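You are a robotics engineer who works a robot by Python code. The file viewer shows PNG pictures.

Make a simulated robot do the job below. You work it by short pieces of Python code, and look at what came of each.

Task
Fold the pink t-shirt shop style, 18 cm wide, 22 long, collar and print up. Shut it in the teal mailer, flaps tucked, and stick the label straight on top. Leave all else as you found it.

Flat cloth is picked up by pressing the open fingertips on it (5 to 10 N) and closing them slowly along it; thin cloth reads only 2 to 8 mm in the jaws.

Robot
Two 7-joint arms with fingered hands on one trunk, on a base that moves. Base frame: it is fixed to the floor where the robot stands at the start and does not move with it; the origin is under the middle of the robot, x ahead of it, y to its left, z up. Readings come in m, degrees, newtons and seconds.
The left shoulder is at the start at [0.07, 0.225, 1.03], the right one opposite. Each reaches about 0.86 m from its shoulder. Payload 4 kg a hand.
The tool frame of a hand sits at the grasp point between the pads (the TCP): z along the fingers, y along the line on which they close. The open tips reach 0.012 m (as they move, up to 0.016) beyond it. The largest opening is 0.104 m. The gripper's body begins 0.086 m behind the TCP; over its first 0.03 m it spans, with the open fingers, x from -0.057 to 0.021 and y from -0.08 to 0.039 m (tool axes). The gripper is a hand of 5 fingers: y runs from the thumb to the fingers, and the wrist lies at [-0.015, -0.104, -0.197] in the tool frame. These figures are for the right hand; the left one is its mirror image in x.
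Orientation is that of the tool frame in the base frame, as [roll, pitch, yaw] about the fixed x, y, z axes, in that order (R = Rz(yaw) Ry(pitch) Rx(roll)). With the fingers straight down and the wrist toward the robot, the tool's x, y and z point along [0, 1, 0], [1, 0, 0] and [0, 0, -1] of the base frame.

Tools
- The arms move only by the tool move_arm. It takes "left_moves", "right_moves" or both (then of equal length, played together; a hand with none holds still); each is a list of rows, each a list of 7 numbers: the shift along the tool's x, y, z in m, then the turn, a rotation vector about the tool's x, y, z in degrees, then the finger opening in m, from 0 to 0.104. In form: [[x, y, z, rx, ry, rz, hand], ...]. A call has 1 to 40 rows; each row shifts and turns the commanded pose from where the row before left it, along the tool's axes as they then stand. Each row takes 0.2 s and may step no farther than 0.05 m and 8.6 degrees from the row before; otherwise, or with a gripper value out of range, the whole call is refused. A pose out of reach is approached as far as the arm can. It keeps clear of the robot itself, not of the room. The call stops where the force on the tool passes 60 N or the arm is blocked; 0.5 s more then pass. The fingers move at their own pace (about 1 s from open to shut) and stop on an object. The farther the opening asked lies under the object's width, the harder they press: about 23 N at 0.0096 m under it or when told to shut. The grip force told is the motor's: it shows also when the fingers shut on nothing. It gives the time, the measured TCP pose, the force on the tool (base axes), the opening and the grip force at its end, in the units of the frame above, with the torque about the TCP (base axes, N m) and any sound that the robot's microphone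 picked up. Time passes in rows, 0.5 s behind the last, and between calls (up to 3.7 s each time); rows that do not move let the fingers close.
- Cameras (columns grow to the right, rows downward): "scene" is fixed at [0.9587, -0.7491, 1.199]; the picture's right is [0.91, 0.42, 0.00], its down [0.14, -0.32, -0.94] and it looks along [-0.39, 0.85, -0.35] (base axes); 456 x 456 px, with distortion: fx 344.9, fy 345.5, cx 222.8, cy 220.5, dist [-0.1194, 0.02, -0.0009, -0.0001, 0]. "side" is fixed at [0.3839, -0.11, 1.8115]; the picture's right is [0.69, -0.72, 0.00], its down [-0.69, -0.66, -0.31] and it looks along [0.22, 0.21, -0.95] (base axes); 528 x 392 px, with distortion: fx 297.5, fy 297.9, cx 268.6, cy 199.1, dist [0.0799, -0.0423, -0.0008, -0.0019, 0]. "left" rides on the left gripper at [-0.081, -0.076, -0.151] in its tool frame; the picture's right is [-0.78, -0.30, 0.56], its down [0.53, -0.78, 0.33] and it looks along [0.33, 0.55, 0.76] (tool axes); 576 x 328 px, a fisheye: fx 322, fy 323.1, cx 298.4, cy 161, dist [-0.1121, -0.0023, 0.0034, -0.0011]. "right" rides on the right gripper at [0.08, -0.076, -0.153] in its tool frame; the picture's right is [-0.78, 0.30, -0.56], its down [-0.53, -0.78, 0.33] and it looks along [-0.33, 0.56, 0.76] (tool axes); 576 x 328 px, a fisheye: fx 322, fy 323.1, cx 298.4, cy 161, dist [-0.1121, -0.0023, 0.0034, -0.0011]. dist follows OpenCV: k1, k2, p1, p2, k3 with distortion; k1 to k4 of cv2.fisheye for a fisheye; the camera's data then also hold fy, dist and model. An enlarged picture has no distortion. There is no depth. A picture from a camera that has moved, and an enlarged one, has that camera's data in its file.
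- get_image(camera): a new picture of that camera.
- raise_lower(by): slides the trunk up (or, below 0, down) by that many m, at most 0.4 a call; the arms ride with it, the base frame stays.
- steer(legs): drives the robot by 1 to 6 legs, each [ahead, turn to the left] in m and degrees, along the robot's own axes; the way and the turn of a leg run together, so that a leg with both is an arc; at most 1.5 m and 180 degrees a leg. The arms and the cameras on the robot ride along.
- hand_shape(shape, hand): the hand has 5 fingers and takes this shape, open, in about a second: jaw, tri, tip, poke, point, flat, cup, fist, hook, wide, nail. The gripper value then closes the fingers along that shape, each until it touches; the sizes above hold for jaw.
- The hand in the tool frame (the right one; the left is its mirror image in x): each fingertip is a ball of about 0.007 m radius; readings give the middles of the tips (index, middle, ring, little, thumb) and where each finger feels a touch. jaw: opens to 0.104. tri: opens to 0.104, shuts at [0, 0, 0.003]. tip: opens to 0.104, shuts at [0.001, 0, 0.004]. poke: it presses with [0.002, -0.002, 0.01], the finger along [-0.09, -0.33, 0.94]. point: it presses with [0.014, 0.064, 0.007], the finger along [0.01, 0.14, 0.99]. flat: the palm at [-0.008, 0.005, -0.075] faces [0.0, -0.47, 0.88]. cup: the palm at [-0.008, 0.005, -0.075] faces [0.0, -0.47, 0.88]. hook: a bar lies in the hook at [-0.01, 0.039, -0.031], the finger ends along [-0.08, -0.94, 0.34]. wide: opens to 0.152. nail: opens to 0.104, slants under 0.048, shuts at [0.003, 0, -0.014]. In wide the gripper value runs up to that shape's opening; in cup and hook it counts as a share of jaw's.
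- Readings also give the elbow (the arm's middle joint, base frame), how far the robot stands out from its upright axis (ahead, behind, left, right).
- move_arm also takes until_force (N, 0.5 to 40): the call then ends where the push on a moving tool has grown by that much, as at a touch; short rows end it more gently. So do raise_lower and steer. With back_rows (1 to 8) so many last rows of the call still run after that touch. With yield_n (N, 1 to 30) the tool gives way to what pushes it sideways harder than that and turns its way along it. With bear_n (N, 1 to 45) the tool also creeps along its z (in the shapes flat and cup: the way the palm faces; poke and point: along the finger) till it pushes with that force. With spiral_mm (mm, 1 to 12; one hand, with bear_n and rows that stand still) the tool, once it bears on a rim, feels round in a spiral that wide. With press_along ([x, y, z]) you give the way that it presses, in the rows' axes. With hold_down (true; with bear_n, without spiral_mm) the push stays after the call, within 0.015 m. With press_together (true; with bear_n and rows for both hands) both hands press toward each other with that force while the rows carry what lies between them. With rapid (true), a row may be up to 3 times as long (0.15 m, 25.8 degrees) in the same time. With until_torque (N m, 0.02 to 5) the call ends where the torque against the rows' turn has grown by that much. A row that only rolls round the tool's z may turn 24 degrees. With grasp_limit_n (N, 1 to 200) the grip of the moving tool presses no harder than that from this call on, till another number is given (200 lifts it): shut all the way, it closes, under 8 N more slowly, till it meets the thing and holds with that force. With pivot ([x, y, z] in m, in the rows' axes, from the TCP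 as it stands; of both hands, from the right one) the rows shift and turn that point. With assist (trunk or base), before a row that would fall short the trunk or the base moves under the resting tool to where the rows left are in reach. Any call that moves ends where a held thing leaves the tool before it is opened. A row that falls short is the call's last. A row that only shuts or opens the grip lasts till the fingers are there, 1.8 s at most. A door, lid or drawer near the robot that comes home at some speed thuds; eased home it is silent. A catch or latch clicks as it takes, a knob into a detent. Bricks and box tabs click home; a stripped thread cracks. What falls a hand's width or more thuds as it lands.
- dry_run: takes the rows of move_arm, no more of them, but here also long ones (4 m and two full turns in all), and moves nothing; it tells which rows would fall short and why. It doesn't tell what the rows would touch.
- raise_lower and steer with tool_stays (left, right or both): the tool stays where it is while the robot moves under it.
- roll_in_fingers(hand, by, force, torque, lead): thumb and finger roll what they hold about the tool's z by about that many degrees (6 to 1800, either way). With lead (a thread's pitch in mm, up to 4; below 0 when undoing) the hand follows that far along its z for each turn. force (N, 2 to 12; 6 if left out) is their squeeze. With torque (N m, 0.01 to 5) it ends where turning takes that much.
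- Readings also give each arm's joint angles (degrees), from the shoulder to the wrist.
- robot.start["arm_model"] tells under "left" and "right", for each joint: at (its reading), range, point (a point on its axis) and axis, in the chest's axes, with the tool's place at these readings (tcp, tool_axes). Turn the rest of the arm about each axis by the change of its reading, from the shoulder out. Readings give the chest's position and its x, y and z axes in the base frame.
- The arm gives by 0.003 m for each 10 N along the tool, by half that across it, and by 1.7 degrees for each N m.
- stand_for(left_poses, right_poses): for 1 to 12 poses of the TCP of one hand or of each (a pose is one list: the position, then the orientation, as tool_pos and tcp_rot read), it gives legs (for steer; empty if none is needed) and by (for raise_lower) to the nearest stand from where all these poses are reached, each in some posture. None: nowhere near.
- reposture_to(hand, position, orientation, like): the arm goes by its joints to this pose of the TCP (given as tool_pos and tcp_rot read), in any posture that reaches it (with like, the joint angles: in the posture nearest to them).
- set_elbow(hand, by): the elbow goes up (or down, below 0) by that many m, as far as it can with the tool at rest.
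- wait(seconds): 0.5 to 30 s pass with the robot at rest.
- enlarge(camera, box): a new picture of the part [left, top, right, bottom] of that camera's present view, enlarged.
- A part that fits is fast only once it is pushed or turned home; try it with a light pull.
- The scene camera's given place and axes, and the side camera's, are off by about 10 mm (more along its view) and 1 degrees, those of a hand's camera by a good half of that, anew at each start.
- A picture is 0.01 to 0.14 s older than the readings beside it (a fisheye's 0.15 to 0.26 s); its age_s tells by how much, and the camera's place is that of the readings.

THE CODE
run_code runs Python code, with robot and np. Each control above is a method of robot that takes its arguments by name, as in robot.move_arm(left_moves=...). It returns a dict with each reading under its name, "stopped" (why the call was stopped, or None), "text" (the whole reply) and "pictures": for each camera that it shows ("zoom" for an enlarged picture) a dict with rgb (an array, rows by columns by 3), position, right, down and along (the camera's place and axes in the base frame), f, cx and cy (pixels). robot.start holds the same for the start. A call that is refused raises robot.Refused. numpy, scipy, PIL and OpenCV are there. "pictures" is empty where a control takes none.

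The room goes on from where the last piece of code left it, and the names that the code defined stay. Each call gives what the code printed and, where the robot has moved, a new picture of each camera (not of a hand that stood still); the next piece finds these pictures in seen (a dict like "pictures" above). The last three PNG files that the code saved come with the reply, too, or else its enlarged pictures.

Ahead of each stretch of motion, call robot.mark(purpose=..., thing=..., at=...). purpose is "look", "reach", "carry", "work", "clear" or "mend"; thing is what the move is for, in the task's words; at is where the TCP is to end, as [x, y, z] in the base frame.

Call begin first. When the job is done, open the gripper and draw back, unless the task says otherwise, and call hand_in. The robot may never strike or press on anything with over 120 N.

Request:
begin()

```text
The code runs in /workdir/runs/start0.
clock: 0.0
left_tool_pos: [0.4287, 0.435, 0.9661]
left_tcp_rot: [180.0, 0.0, 90.0]
left_contact_force: [0.0, 0.0, 0.0]
left_moment: [0.0, 0.0, 0.0]
left_grip_width: 0.1037
left_gripper_force: 0.1
left_shape: jaw
left_fingertips: [[-0.0056, 0.0573, 0.0036], [0.0107, 0.0596, 0.0044], [0.0283, 0.0597, -0.0001], [0.0424, 0.0573, -0.0192], [0.0, -0.0594, 0.0013]]
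left_joint angles: [12.5, 77.2, 24.0, 117.9, 79.3, -94.5, 22.2]
left_elbow: [0.102, 0.549, 0.971]
right_tool_pos: [0.4301, -0.3513, 0.9834]
right_tcp_rot: [180.0, 0.0, 90.0]
right_contact_force: [0.0, 0.0, 0.0]
right_moment: [0.0, 0.0, 0.0]
right_grip_width: 0.1037
right_gripper_force: 0.0
right_shape: jaw
right_fingertips: [[0.0065, 0.0584, 0.0033], [-0.0107, 0.0587, 0.0037], [-0.0283, 0.0589, 0.0002], [-0.0432, 0.0571, -0.0195], [0.0, -0.059, 0.0015]]
right_joint angles: [76.9, 83.2, -43.8, 125.6, -96.4, 90.0, -139.9]
right_elbow: [0.125, -0.551, 1.032]
trunk travel left (down, up): [-0.525, 0.415]
robot x, y, heading: [-0.0011, 0.0015, 0.1]
stands out: [0.51, 0.27, 0.62, 0.62]
chest position: [0.0001, 0.0002, 1.0299]
chest axes: [[1.0, 0.0, -0.0001], [0.0, 1.0, 0.0], [0.0001, 0.0, 1.0]]
at 0 s; pictures: scene, right, left, side
```

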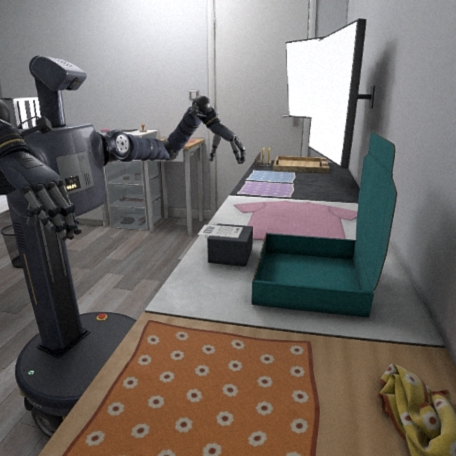

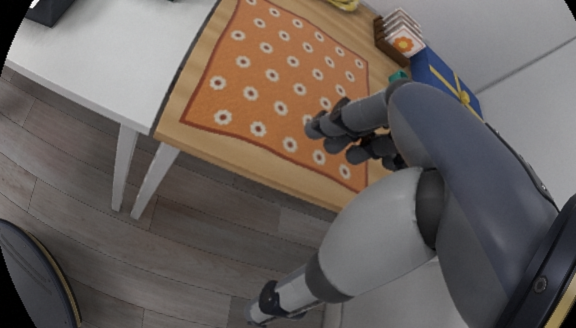

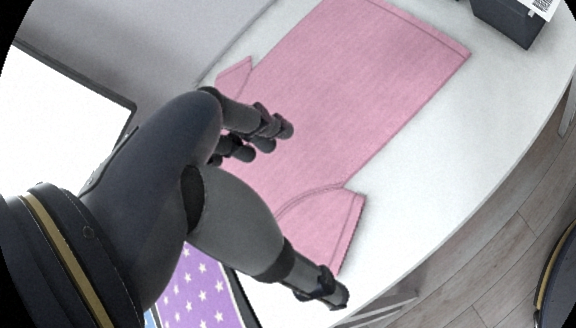

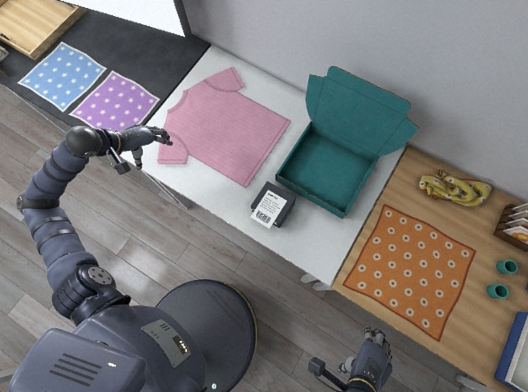

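```python
import numpy as np, cv2
from PIL import Image
print(robot.start.keys())
print(robot.start['text'] if 'text' in robot.start else '')
for k,v in robot.start['pictures'].items():
    print(k,{a:b for a,b in v.items() if a!='rgb'})
print(robot.start['arm_model'])
r=robot.enlarge(camera='side',box=[140,50,300,210]); z1=r['pictures']['zoom']; print({a:b for a,b in z1.items() if a!='rgb'},z1['rgb'].shape)
r=robot.enlarge(camera='side',box=[260,55,430,225]); z2=r['pictures']['zoom']
r=robot.enlarge(camera='side',box=[235,165,315,245]); z3=r['pictures']['zoom']
```

```text
dict_keys(['stopped', 'text', 'clock', 'left_tool_pos', 'left_tcp_rot', 'left_contact_force', 'left_moment', 'left_grip_width', 'left_gripper_force', 'left_shape', 'left_fingertips', 'left_joint angles', 'left_elbow', 'right_tool_pos', 'right_tcp_rot', 'right_contact_force', 'right_moment', 'right_grip_width', 'right_gripper_force', 'right_shape', 'right_fingertips', 'right_joint angles', 'right_elbow', 'trunk travel left (down, up)', 'robot x, y, heading', 'stands out', 'chest position', 'chest axes', 'pictures', 'arm_model'])
clock: 0.0
left_tool_pos: [0.4287, 0.435, 0.9661]
left_tcp_rot: [180.0, 0.0, 90.0]
left_contact_force: [0.0, 0.0, 0.0]
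left_moment: [0.0, 0.0, 0.0]
left_grip_width: 0.1037
left_gripper_force: 0.1
left_shape: jaw
left_fingertips: [[-0.0056, 0.0573, 0.0036], [0.0107, 0.0596, 0.0044], [0.0283, 0.0597, -0.0001], [0.0424, 0.0573, -0.0192], [0.0, -0.0594, 0.0013]]
left_joint angles: [12.5, 77.2, 24.0, 117.9, 79.3, -94.5, 22.2]
left_elbow: [0.102, 0.549, 0.971]
right_tool_pos: [0.4301, -0.3513, 0.9834]
right_tcp_rot: [180.0, 0.0, 90.0]
right_contact_force: [0.0, 0.0, 0.0]
right_moment: [0.0, 0.0, 0.0]
right_grip_width: 0.1037
right_gripper_force: 0.0
right_shape: jaw
right_fingertips: [[0.0065, 0.0584, 0.0033], [-0.0107, 0.0587, 0.0037], [-0.0283, 0.0589, 0.0002], [-0.0432, 0.0571, -0.0195], [0.0, -0.059, 0.0015]]
right_joint angles: [76.9, 83.2, -43.8, 125.6, -96.4, 90.0, -139.9]
right_elbow: [0.125, -0.551, 1.032]
trunk travel left (down, up): [-0.525, 0.415]
robot x, y, heading: [-0.0011, 0.0015, 0.1]
stands out: [0.51, 0.27, 0.62, 0.62]
chest position: [0.0001, 0.0002, 1.0299]
chest axes: [[1.0, 0.0, -0.0001], [0.0, 1.0, 0.0], [0.0001, 0.0, 1.0]]
scene {'position': array([ 0.9587, -0.7491,  1.199 ]), 'right': array([0.9092, 0.4164, 0.    ]), 'down': array([ 0.1446, -0.3156, -0.9378]), 'along': array([-0.3905,  0.8526, -0.3471]), 'f': 344.9, 'cx': 222.8, 'cy': 220.5, 'fy': 345.5, 'dist': array([-1.194e-01,  2.000e-02, -9.000e-04, -1.000e-04,  0.000e+00]), 'model': 'radial', 'age_s': 0.112}
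right {'position': array([ 0.3536, -0.27  ,  1.1378]), 'right': array([ 0.2951, -0.7766,  0.5566]), 'down': array([-0.7772, -0.534 , -0.333 ]), 'along': array([ 0.5557, -0.3343, -0.7612]), 'f': 322.0, 'cx': 298.4, 'cy': 161.0, 'fy': 323.1, 'dist': array([-0.1121, -0.0023,  0.0034, -0.0011]), 'model': 'fisheye', 'age_s': 0.196}
left {'position': array([0.3516, 0.3543, 1.1191]), 'right': array([-0.2968, -0.7756, -0.557 ]), 'down': array([-0.7772,  0.5351, -0.3311]), 'along': array([ 0.5549,  0.3347, -0.7617]), 'f': 322.0, 'cx': 298.4, 'cy': 161.0, 'fy': 323.1, 'dist': array([-0.1121, -0.0023,  0.0034, -0.0011]), 'model': 'fisheye', 'age_s': 0.163}
side {'position': array([ 0.3839, -0.11  ,  1.8115]), 'right': array([ 0.6936, -0.7204,  0.    ]), 'down': array([-0.6859, -0.6604, -0.3058]), 'along': array([ 0.2203,  0.2121, -0.9521]), 'f': 297.5, 'cx': 268.6, 'cy': 199.1, 'fy': 297.9, 'dist': array([ 0.0799, -0.0423, -0.0008, -0.0019,  0.    ]), 'model': 'radial', 'age_s': 0.116}
{'left': {'at': [12.47, 77.24, 23.98, 117.89, 79.25, -94.47, 22.23], 'range': [[-66.0, 170.0], [-23.0, 147.0], [-147.0, 147.0], [2.0, 144.0], [-164.0, 164.0], [-115.0, 115.0], [-172.0, 172.0]], 'point': [[0.0699, 0.155, 0.0001], [0.0699, 0.225, 0.0001], [0.0746, 0.3215, -0.0213], [0.1018, 0.5486, -0.0594], [0.1787, 0.5293, 0.0035], [0.3242, 0.4498, 0.1337], [0.3573, 0.4498, 0.0897]], 'axis': [[0.0, -1.0, 0.0], [0.9764, 0.0, 0.2161], [-0.0477, -0.9753, 0.2156], [0.5893, -0.2018, -0.7823], [-0.6905, 0.3769, -0.6174], [-0.3022, -0.9258, -0.2272], [-0.6013, 0.0001, 0.799]], 'slides': [False, False, False, False, False, False, False], 'tcp': [0.4285, 0.4348, -0.0637], 'tool_axes': [[-0.0001, 1.0, -0.0003], [1.0, 0.0001, -0.0006], [-0.0006, -0.0003, -1.0]]}, 'right': {'at': [76.87, 83.18, -43.79, 125.59, -96.42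, 90.04, -139.86], 'range': [[-66.0, 170.0], [-23.0, 147.0], [-147.0, 147.0], [2.0, 144.0], [-164.0, 164.0], [-115.0, 115.0], [-172.0, 172.0]], 'point': [[0.0699, -0.155, 0.0001], [0.0699, -0.225, 0.0001], [0.0813, -0.3233, -0.0026], [0.1247, -0.5511, 0.0021], [0.1968, -0.5023, 0.0537], [0.3255, -0.3664, 0.1508], [0.3586, -0.3664, 0.1069]], 'axis': [[0.0, -1.0, 0.0], [-0.2271, 0.0, -0.9739], [0.1156, -0.9929, -0.027], [-0.5409, -0.0857, 0.8367], [0.6102, 0.6446, 0.4606], [-0.5148, 0.7645, -0.388], [0.6018, -0.0001, -0.7986]], 'slides': [False, False, False, False, False, False, False], 'tcp': [0.4299, -0.3514, -0.0464], 'tool_axes': [[0.0001, 1.0, -0.0001], [1.0, -0.0001, 0.0], [0.0, -0.0001, -1.0]]}}
{'position': array([ 0.3839, -0.11  ,  1.8115]), 'right': array([ 0.6936, -0.7204,  0.    ]), 'down': array([-0.6859, -0.6604, -0.3058]), 'along': array([ 0.2203,  0.2121, -0.9521]), 'f': 743.8, 'cx': 382.9, 'cy': 365.6, 'age_s': 0.116} (393, 528, 3)
at 0 s; pictures: 002_zoom.png, 003_zoom.png, 004_zoom.png
```

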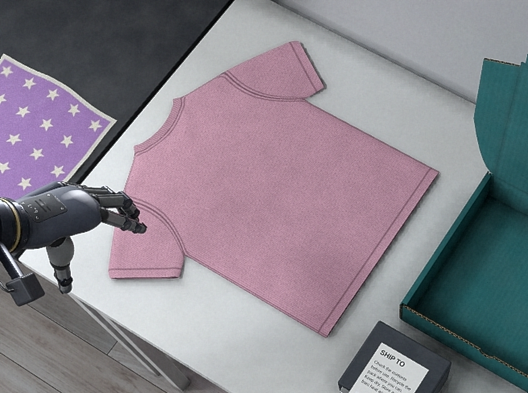

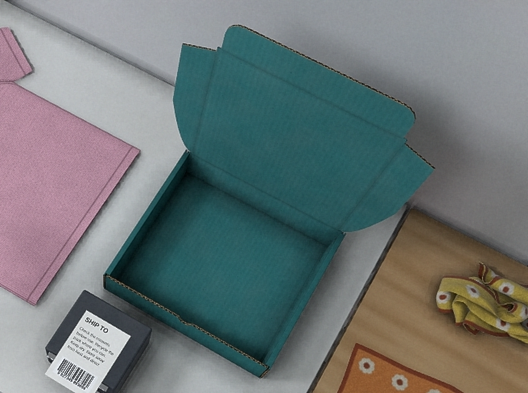

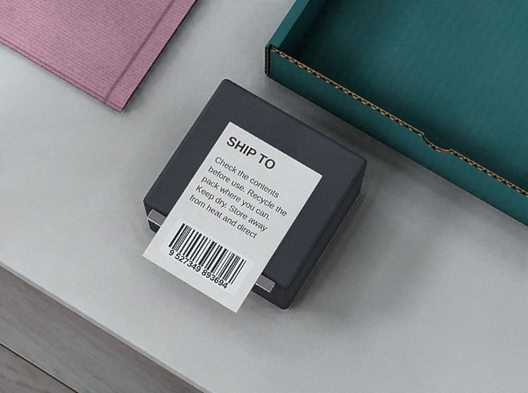

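```python
r=robot.enlarge(camera='scene',box=[225,120,425,330]); s1=r['pictures']['zoom']
r=robot.enlarge(camera='scene',box=[185,200,285,290]); s2=r['pictures']['zoom']
r=robot.enlarge(camera='scene',box=[215,170,375,260]); s3=r['pictures']['zoom']
```

```text
at 0 s; pictures: 005_zoom.png, 006_zoom.png, 007_zoom.png
```

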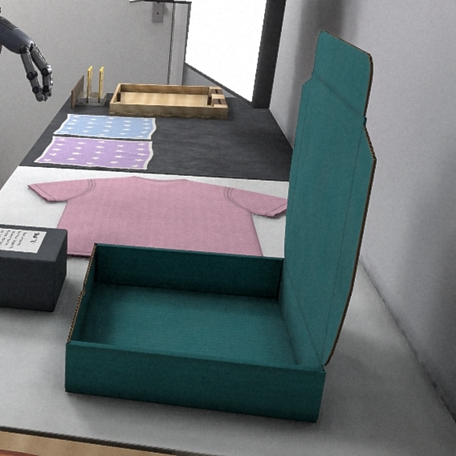

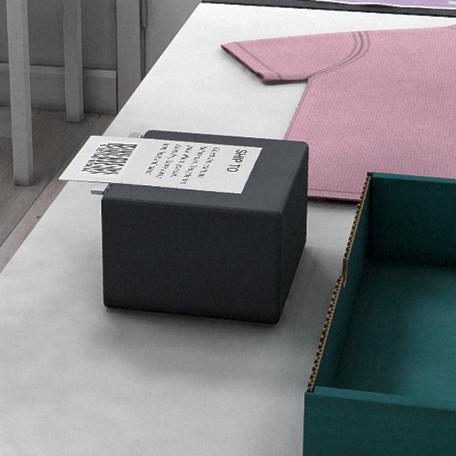

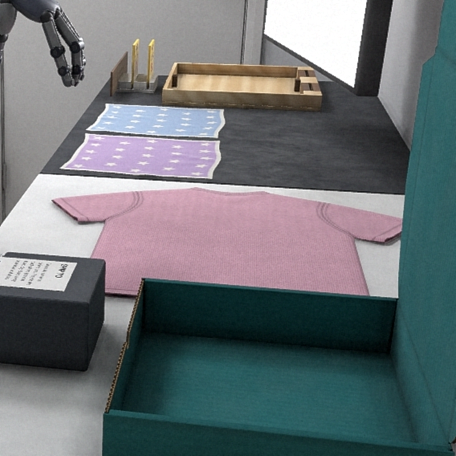

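```python
import numpy as np, cv2, os
from PIL import Image, ImageDraw
from scipy.spatial.transform import Rotation as Rot
from scipy.optimize import least_squares
np.set_printoptions(precision=4,suppress=True,linewidth=160)
def camR(c):
    return np.array([c['right'],c['down'],c['along']],float)
def ray(c,uv):
    uv=np.array(uv,float).reshape(-1,1,2)
    K=np.array([[c['f'],0,c['cx']],[0,c.get('fy',c['f']),c['cy']],[0,0,1.]])
    if 'dist' in c:
        if c['model']=='fisheye': p=cv2.fisheye.undistortPoints(uv,K,np.array(c['dist'],float))
        else: p=cv2.undistortPoints(uv,K,np.array(c['dist'],float))
    else: p=cv2.undistortPoints(uv,K,None)
    p=p.reshape(-1,2); d=np.c_[p,np.ones(len(p))]@camR(c)
    return d/np.linalg.norm(d,axis=1,keepdims=True)
def proj(c,P):
    P=np.array(P,float).reshape(-1,3); q=(P-c['position'])@camR(c).T
    K=np.array([[c['f'],0,c['cx']],[0,c.get('fy',c['f']),c['cy']],[0,0,1.]])
    if 'dist' in c and c['model']=='fisheye':
        r=np.hypot(q[:,0],q[:,1]); th=np.arctan2(r,q[:,2]); k=c['dist']
        td=th*(1+k[0]*th**2+k[1]*th**4+k[2]*th**6+k[3]*th**8)
        s=td/np.maximum(r,1e-9)
        return np.c_[K[0,0]*q[:,0]*s+K[0,2],K[1,1]*q[:,1]*s+K[1,2]]
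    p,_=cv2.projectPoints(q,np.zeros(3),np.zeros(3),K,np.array(c['dist'],float) if 'dist' in c else None)
    return p.reshape(-1,2)
def onz(c,uv,z):
    d=ray(c,uv); t=(z-c['position'][2])/d[:,2]
    return c['position']+d*t[:,None]
def tri(obs):
    A=np.zeros((3,3));b=np.zeros(3)
    for c,uv in obs:
        d=ray(c,uv)[0]; M=np.eye(3)-np.outer(d,d); A+=M; b+=M@c['position']
    P=np.linalg.solve(A,b)
    return P,[np.linalg.norm(np.cross(P-c['position'],ray(c,uv)[0])) for c,uv in obs]
def show(c,name,scale=2,box=None,pts=None,grid=True):
    im=Image.fromarray(c['rgb'] if isinstance(c,dict) else c)
    if box is None: box=[0,0,im.width,im.height]
    im=im.crop(box); im=im.resize((int(im.width*scale),int(im.height*scale)),Image.BICUBIC)
    d=ImageDraw.Draw(im)
    if grid:
        st=50 if scale<3 else 20
        for x in range((box[0]//st+1)*st,box[2],st):
            X=(x-box[0]+.5)*scale; d.line([X,0,X,8],fill=(255,255,0)); d.text((X+2,8),str(x),fill=(255,255,0))
        for y in range((box[1]//st+1)*st,box[3],st):
            Y=(y-box[1]+.5)*scale; d.line([0,Y,8,Y],fill=(255,255,0)); d.text((10,Y-4),str(y),fill=(255,255,0))
    if pts is not None:
        for i,p in enumerate(pts):
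            X=(p[0]-box[0]+.5)*scale;Y=(p[1]-box[1]+.5)*scale
            d.ellipse([X-3,Y-3,X+3,Y+3],outline=(255,0,0)); d.text((X+4,Y),str(i),fill=(255,0,0))
    im.save(name)
P0=robot.start['pictures']
show(z1,'a.png',2);show(z2,'b.png',2);show(s1,'c.png',2)
```

```text
at 0 s; pictures: a.png, b.png, c.png
```

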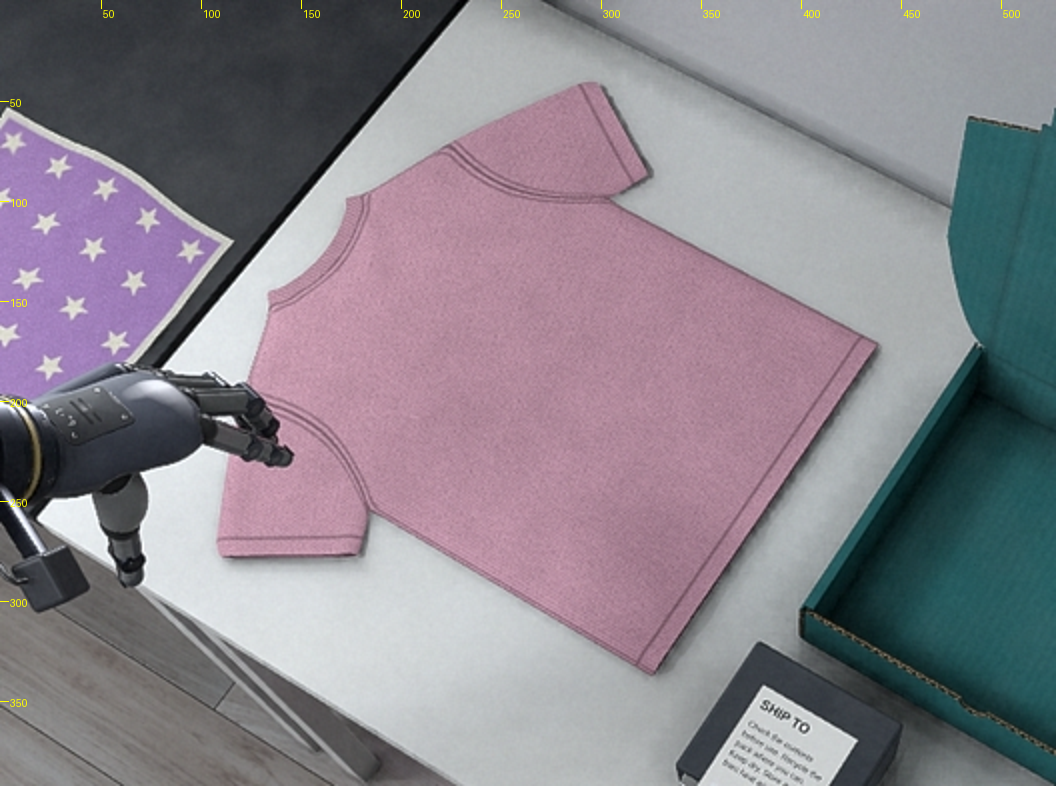

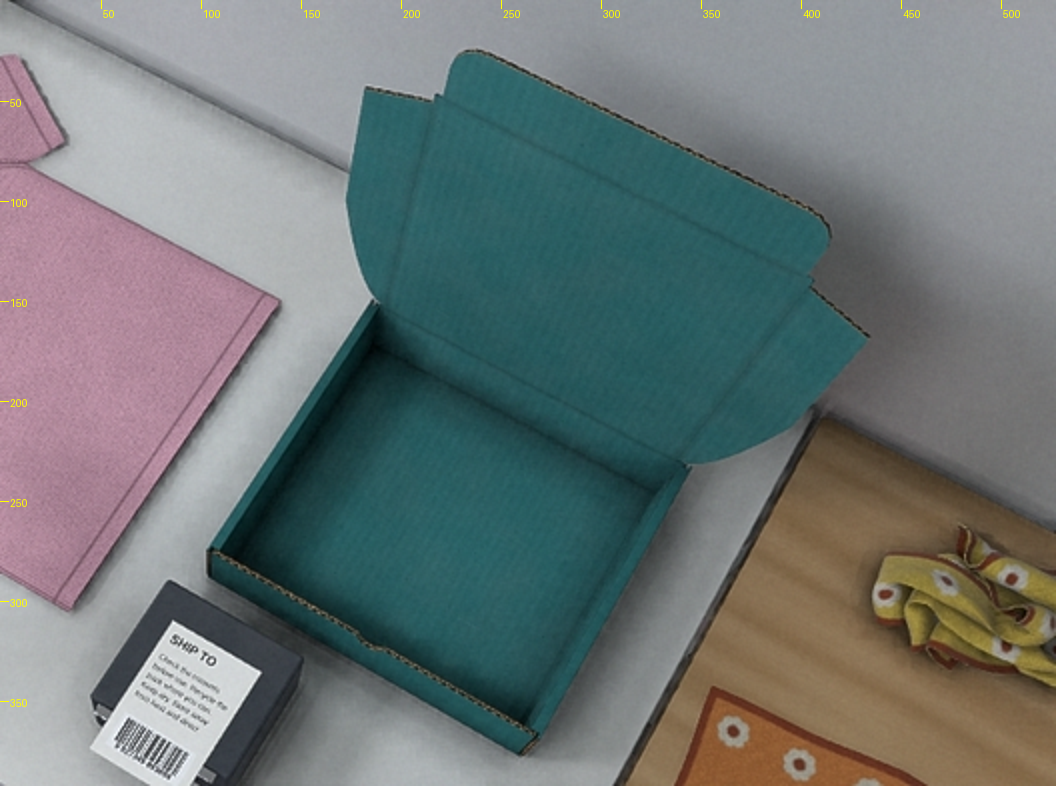

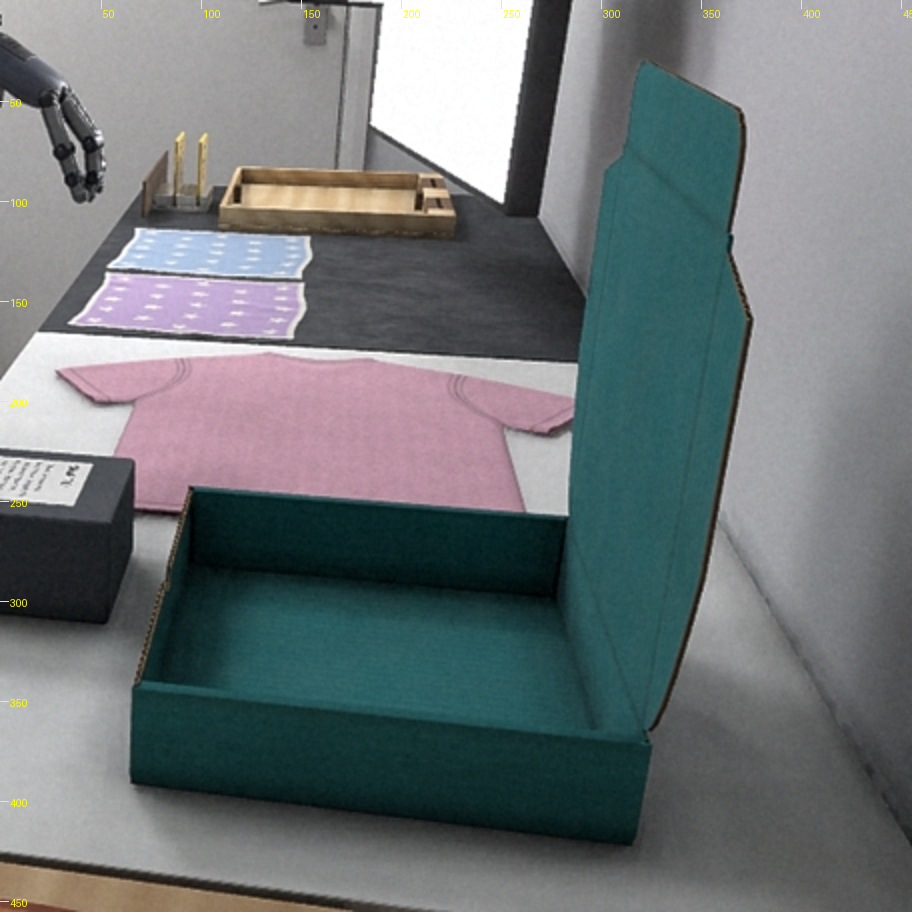

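```python
h=lambda p:(p[0]/2-.5,p[1]/2-.5)
pairs={'bFL':(z2,(210,549),s1,(190,488)),'bFR':(z2,(538,737),s1,(134,686)),'bBR':(z2,(690,467),s1,(650,740)),'bBL':(z2,(376,302),s1,(568,518)),
'bFRb':(z2,(524,755),s1,(131,781)),
'slU':(z1,(219,555),s1,(56,371)),'slL':(z1,(361,555),s1,(98,403)),'apN':(z1,(371,511),s1,(134,402)),'apF':(z1,(609,199),s1,(504,427)),'sfL':(z1,(651,176),s1,(548,435)),'c1':(z1,(269,294),s1,(270,353)),'c2':(z1,(348,198),s1,(372,360)),
'lidR':(z2,(813,280),s1,(730,236)),'lidL':(z2,(436,95),s1,(624,151)),'flapR':(z2,(869,336),s1,(751,318)),'flapL':(z2,(366,88),s1,(606,170))}
for k,(a,p,b,q) in pairs.items():
    P,e=tri([(a,h(p)),(b,h(q))]); print(k,P,np.round(e,4))
show(P0['left'],'a.png',2);show(P0['right'],'b.png',2);show(P0['side'],'c.png',2)
```

```text
bFL [0.692  0.1537 0.8175] [0.0076 0.0076]
bFR [ 0.7507 -0.1225  0.8182] [0.0079 0.0079]
bBR [ 0.9995 -0.0678  0.8202] [0.0079 0.0079]
bBL [0.9405 0.2056 0.8199] [0.0081 0.0081]
bFRb [ 0.7526 -0.1249  0.7618] [0.0087 0.0087]
slU [0.432  0.5231 0.7621] [0.0063 0.0063]
slL [0.508  0.4443 0.7632] [0.0058 0.0058]
apN [0.5372 0.4668 0.7619] [0.007 0.007]
apF [0.8658 0.5402 0.7625] [0.0065 0.0065]
sfL [0.9047 0.5298 0.7645] [0.007 0.007]
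c1 [0.6114 0.6759 0.7614] [0.0046 0.0046]
c2 [0.7157 0.6982 0.7619] [0.0065 0.0065]
lidR [ 0.9951 -0.0548  1.069 ] [0.0074 0.0074]
lidL [0.9409 0.2002 1.0663] [0.0078 0.0078]
flapR [ 1.0064 -0.1019  1.0449] [0.0076 0.0076]
flapL [0.93   0.246  1.0461] [0.0066 0.0066]
at 0 s; pictures: a.png, b.png, c.png
```

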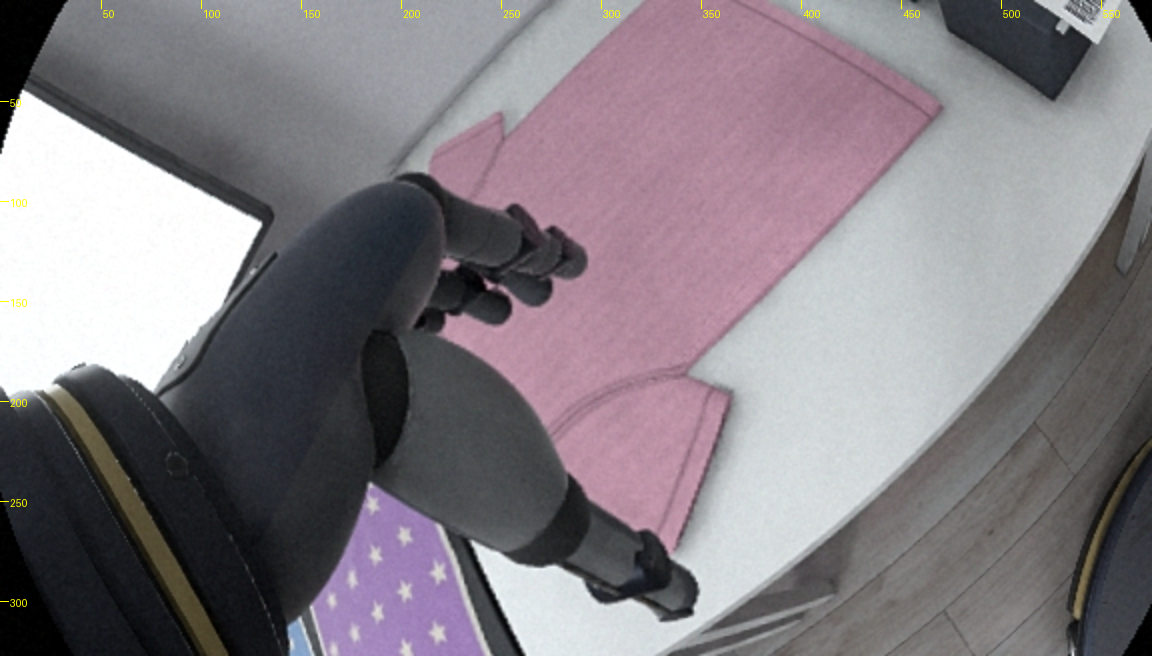

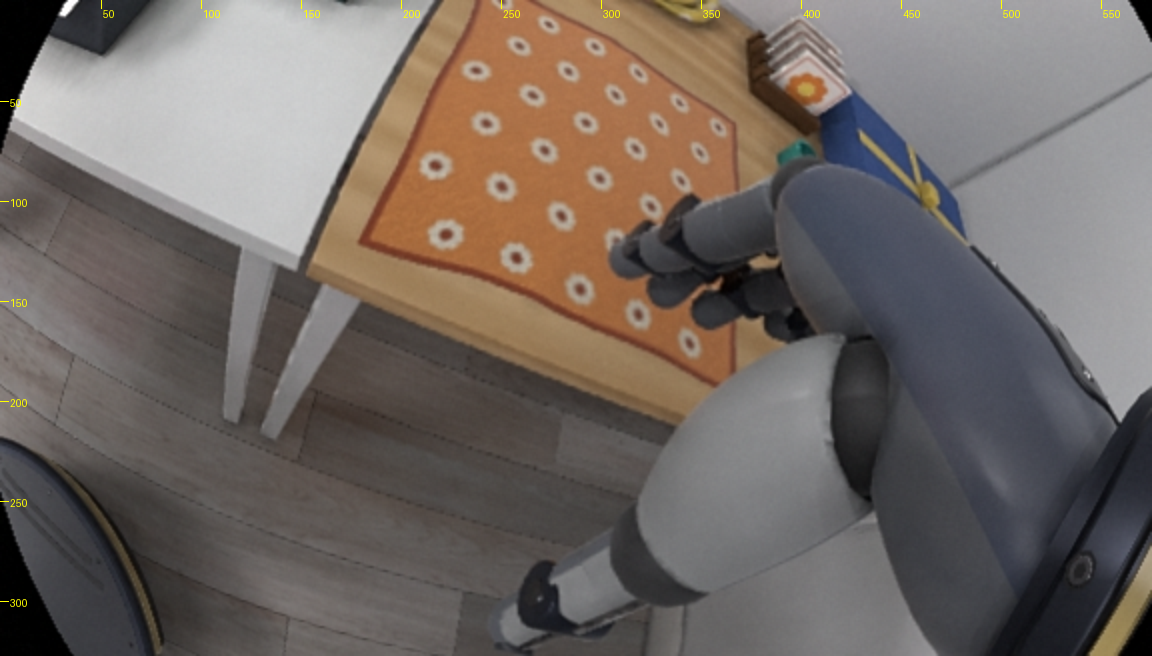

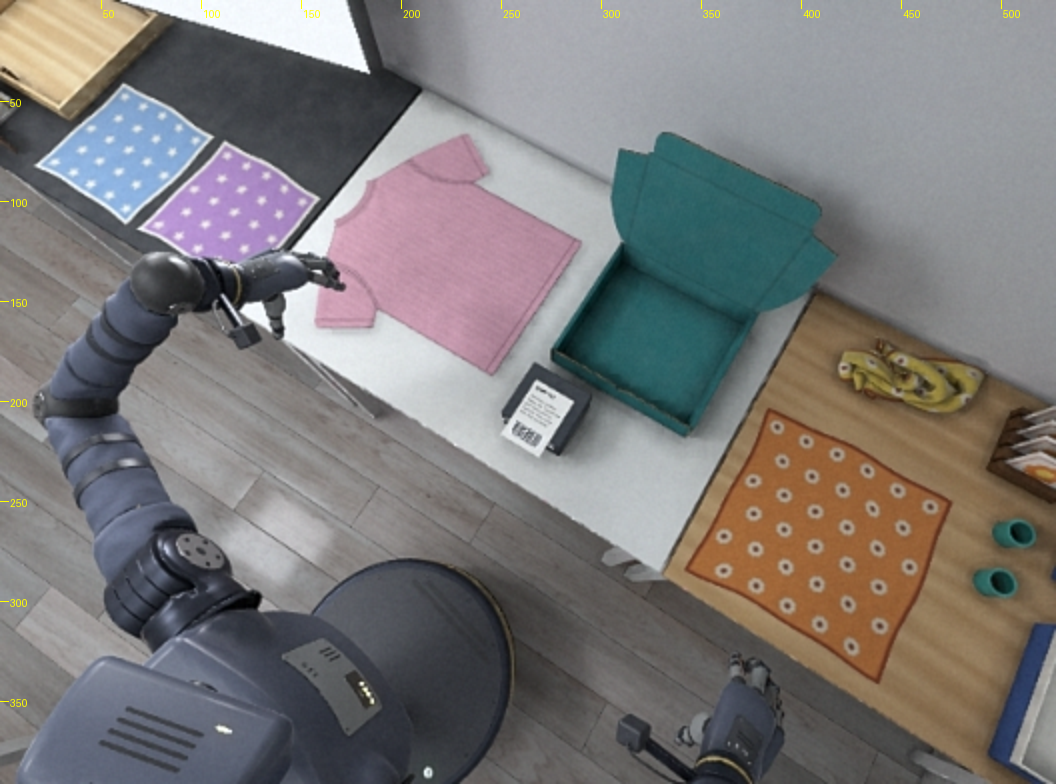

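```python
zs_or=robot.enlarge(camera='side',box=[330,190,490,350])['pictures']['zoom']
zc_or=robot.enlarge(camera='scene',box=[60,300,330,456])['pictures']['zoom']
zr_or=robot.enlarge(camera='right',box=[140,0,390,200])['pictures']['zoom']
show(zs_or,'a.png',2);show(zc_or,'b.png',2);show(zr_or,'c.png',2)
print({a:b for a,b in zr_or.items() if a!='rgb'})
```

```text
{'position': array([ 0.3536, -0.27  ,  1.1378]), 'right': array([ 0.2951, -0.7766,  0.5566]), 'down': array([-0.7772, -0.534 , -0.333 ]), 'along': array([ 0.5557, -0.3343, -0.7612]), 'f': 582.9, 'cx': 379.0, 'cy': 439.9, 'age_s': 0.196}
at 0 s; pictures: a.png, b.png, c.png
```

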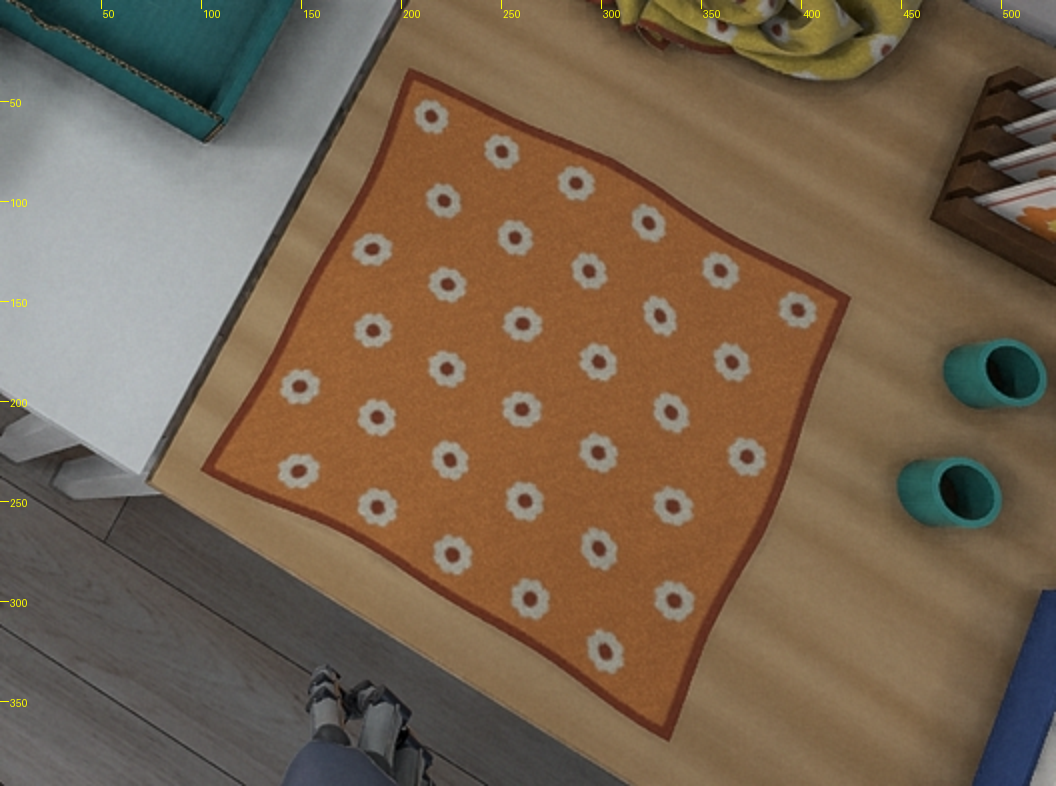

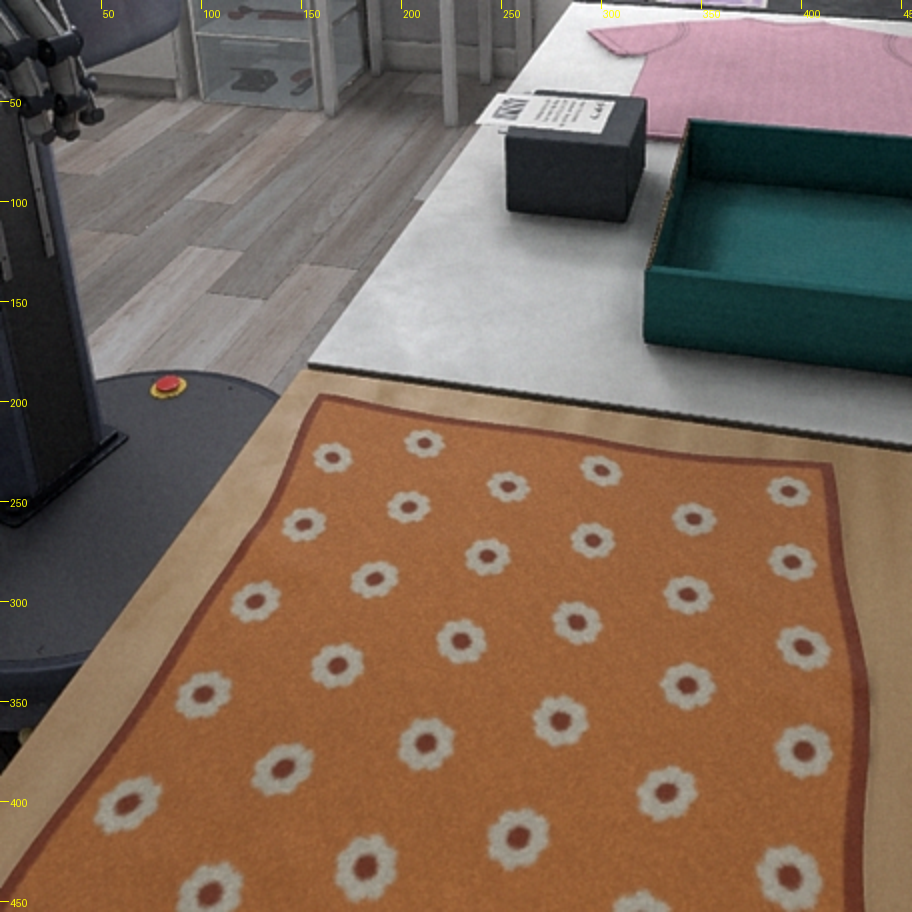

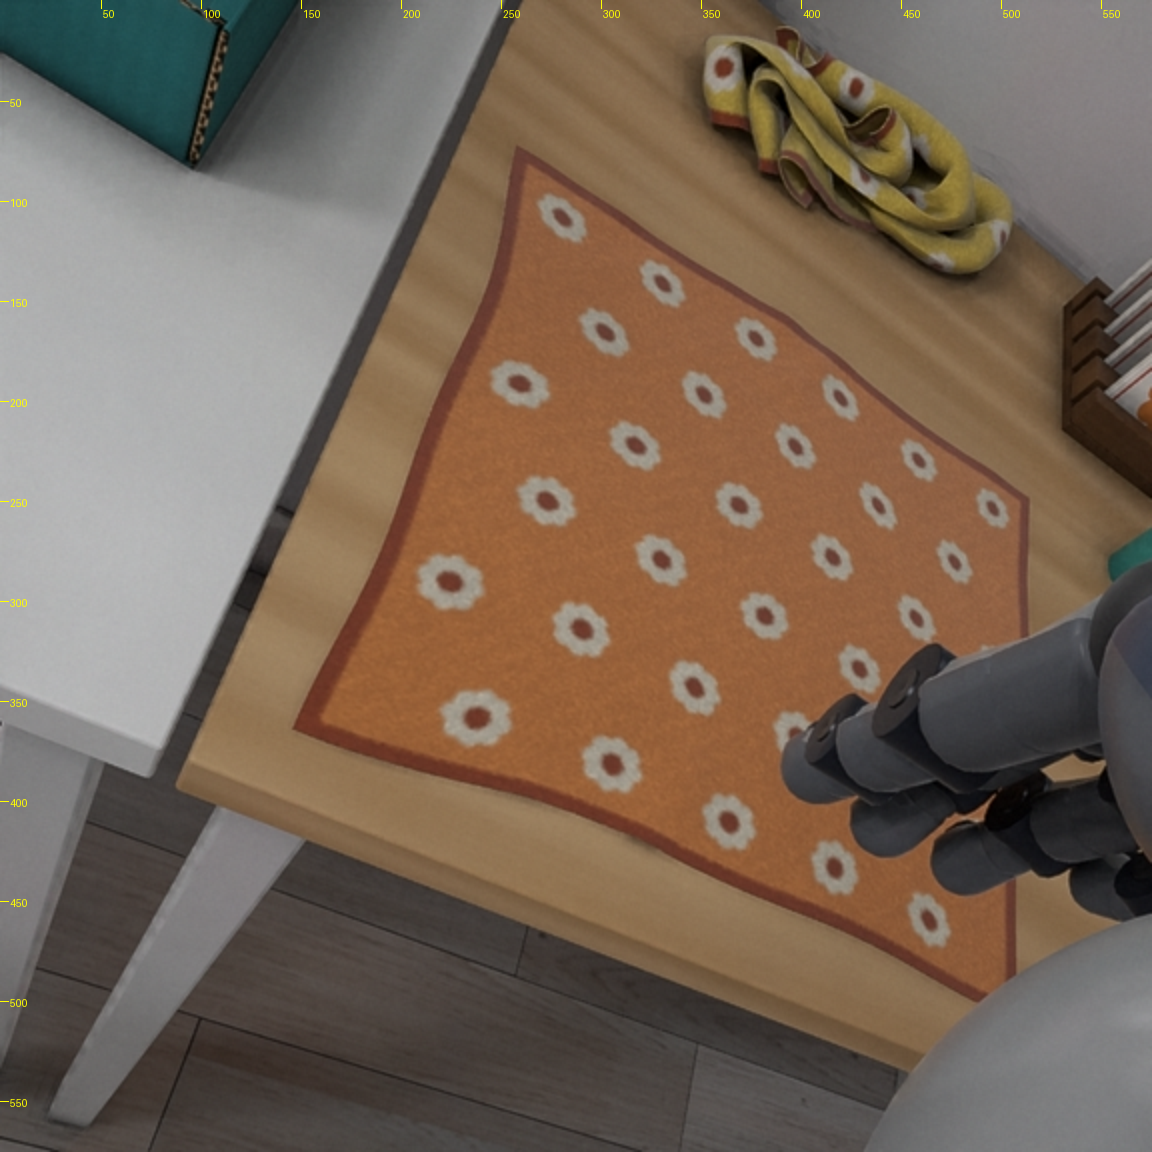

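```python
zl1=robot.enlarge(camera='left',box=[200,0,480,280])['pictures']['zoom']
zl2=robot.enlarge(camera='left',box=[400,0,576,100])['pictures']['zoom']
zr2=robot.enlarge(camera='right',box=[10,0,190,100])['pictures']['zoom']
show(zl1,'a.png',2);show(zl2,'b.png',2);show(zr2,'c.png',2)
```

```text
at 0 s; pictures: a.png, b.png, c.png
```

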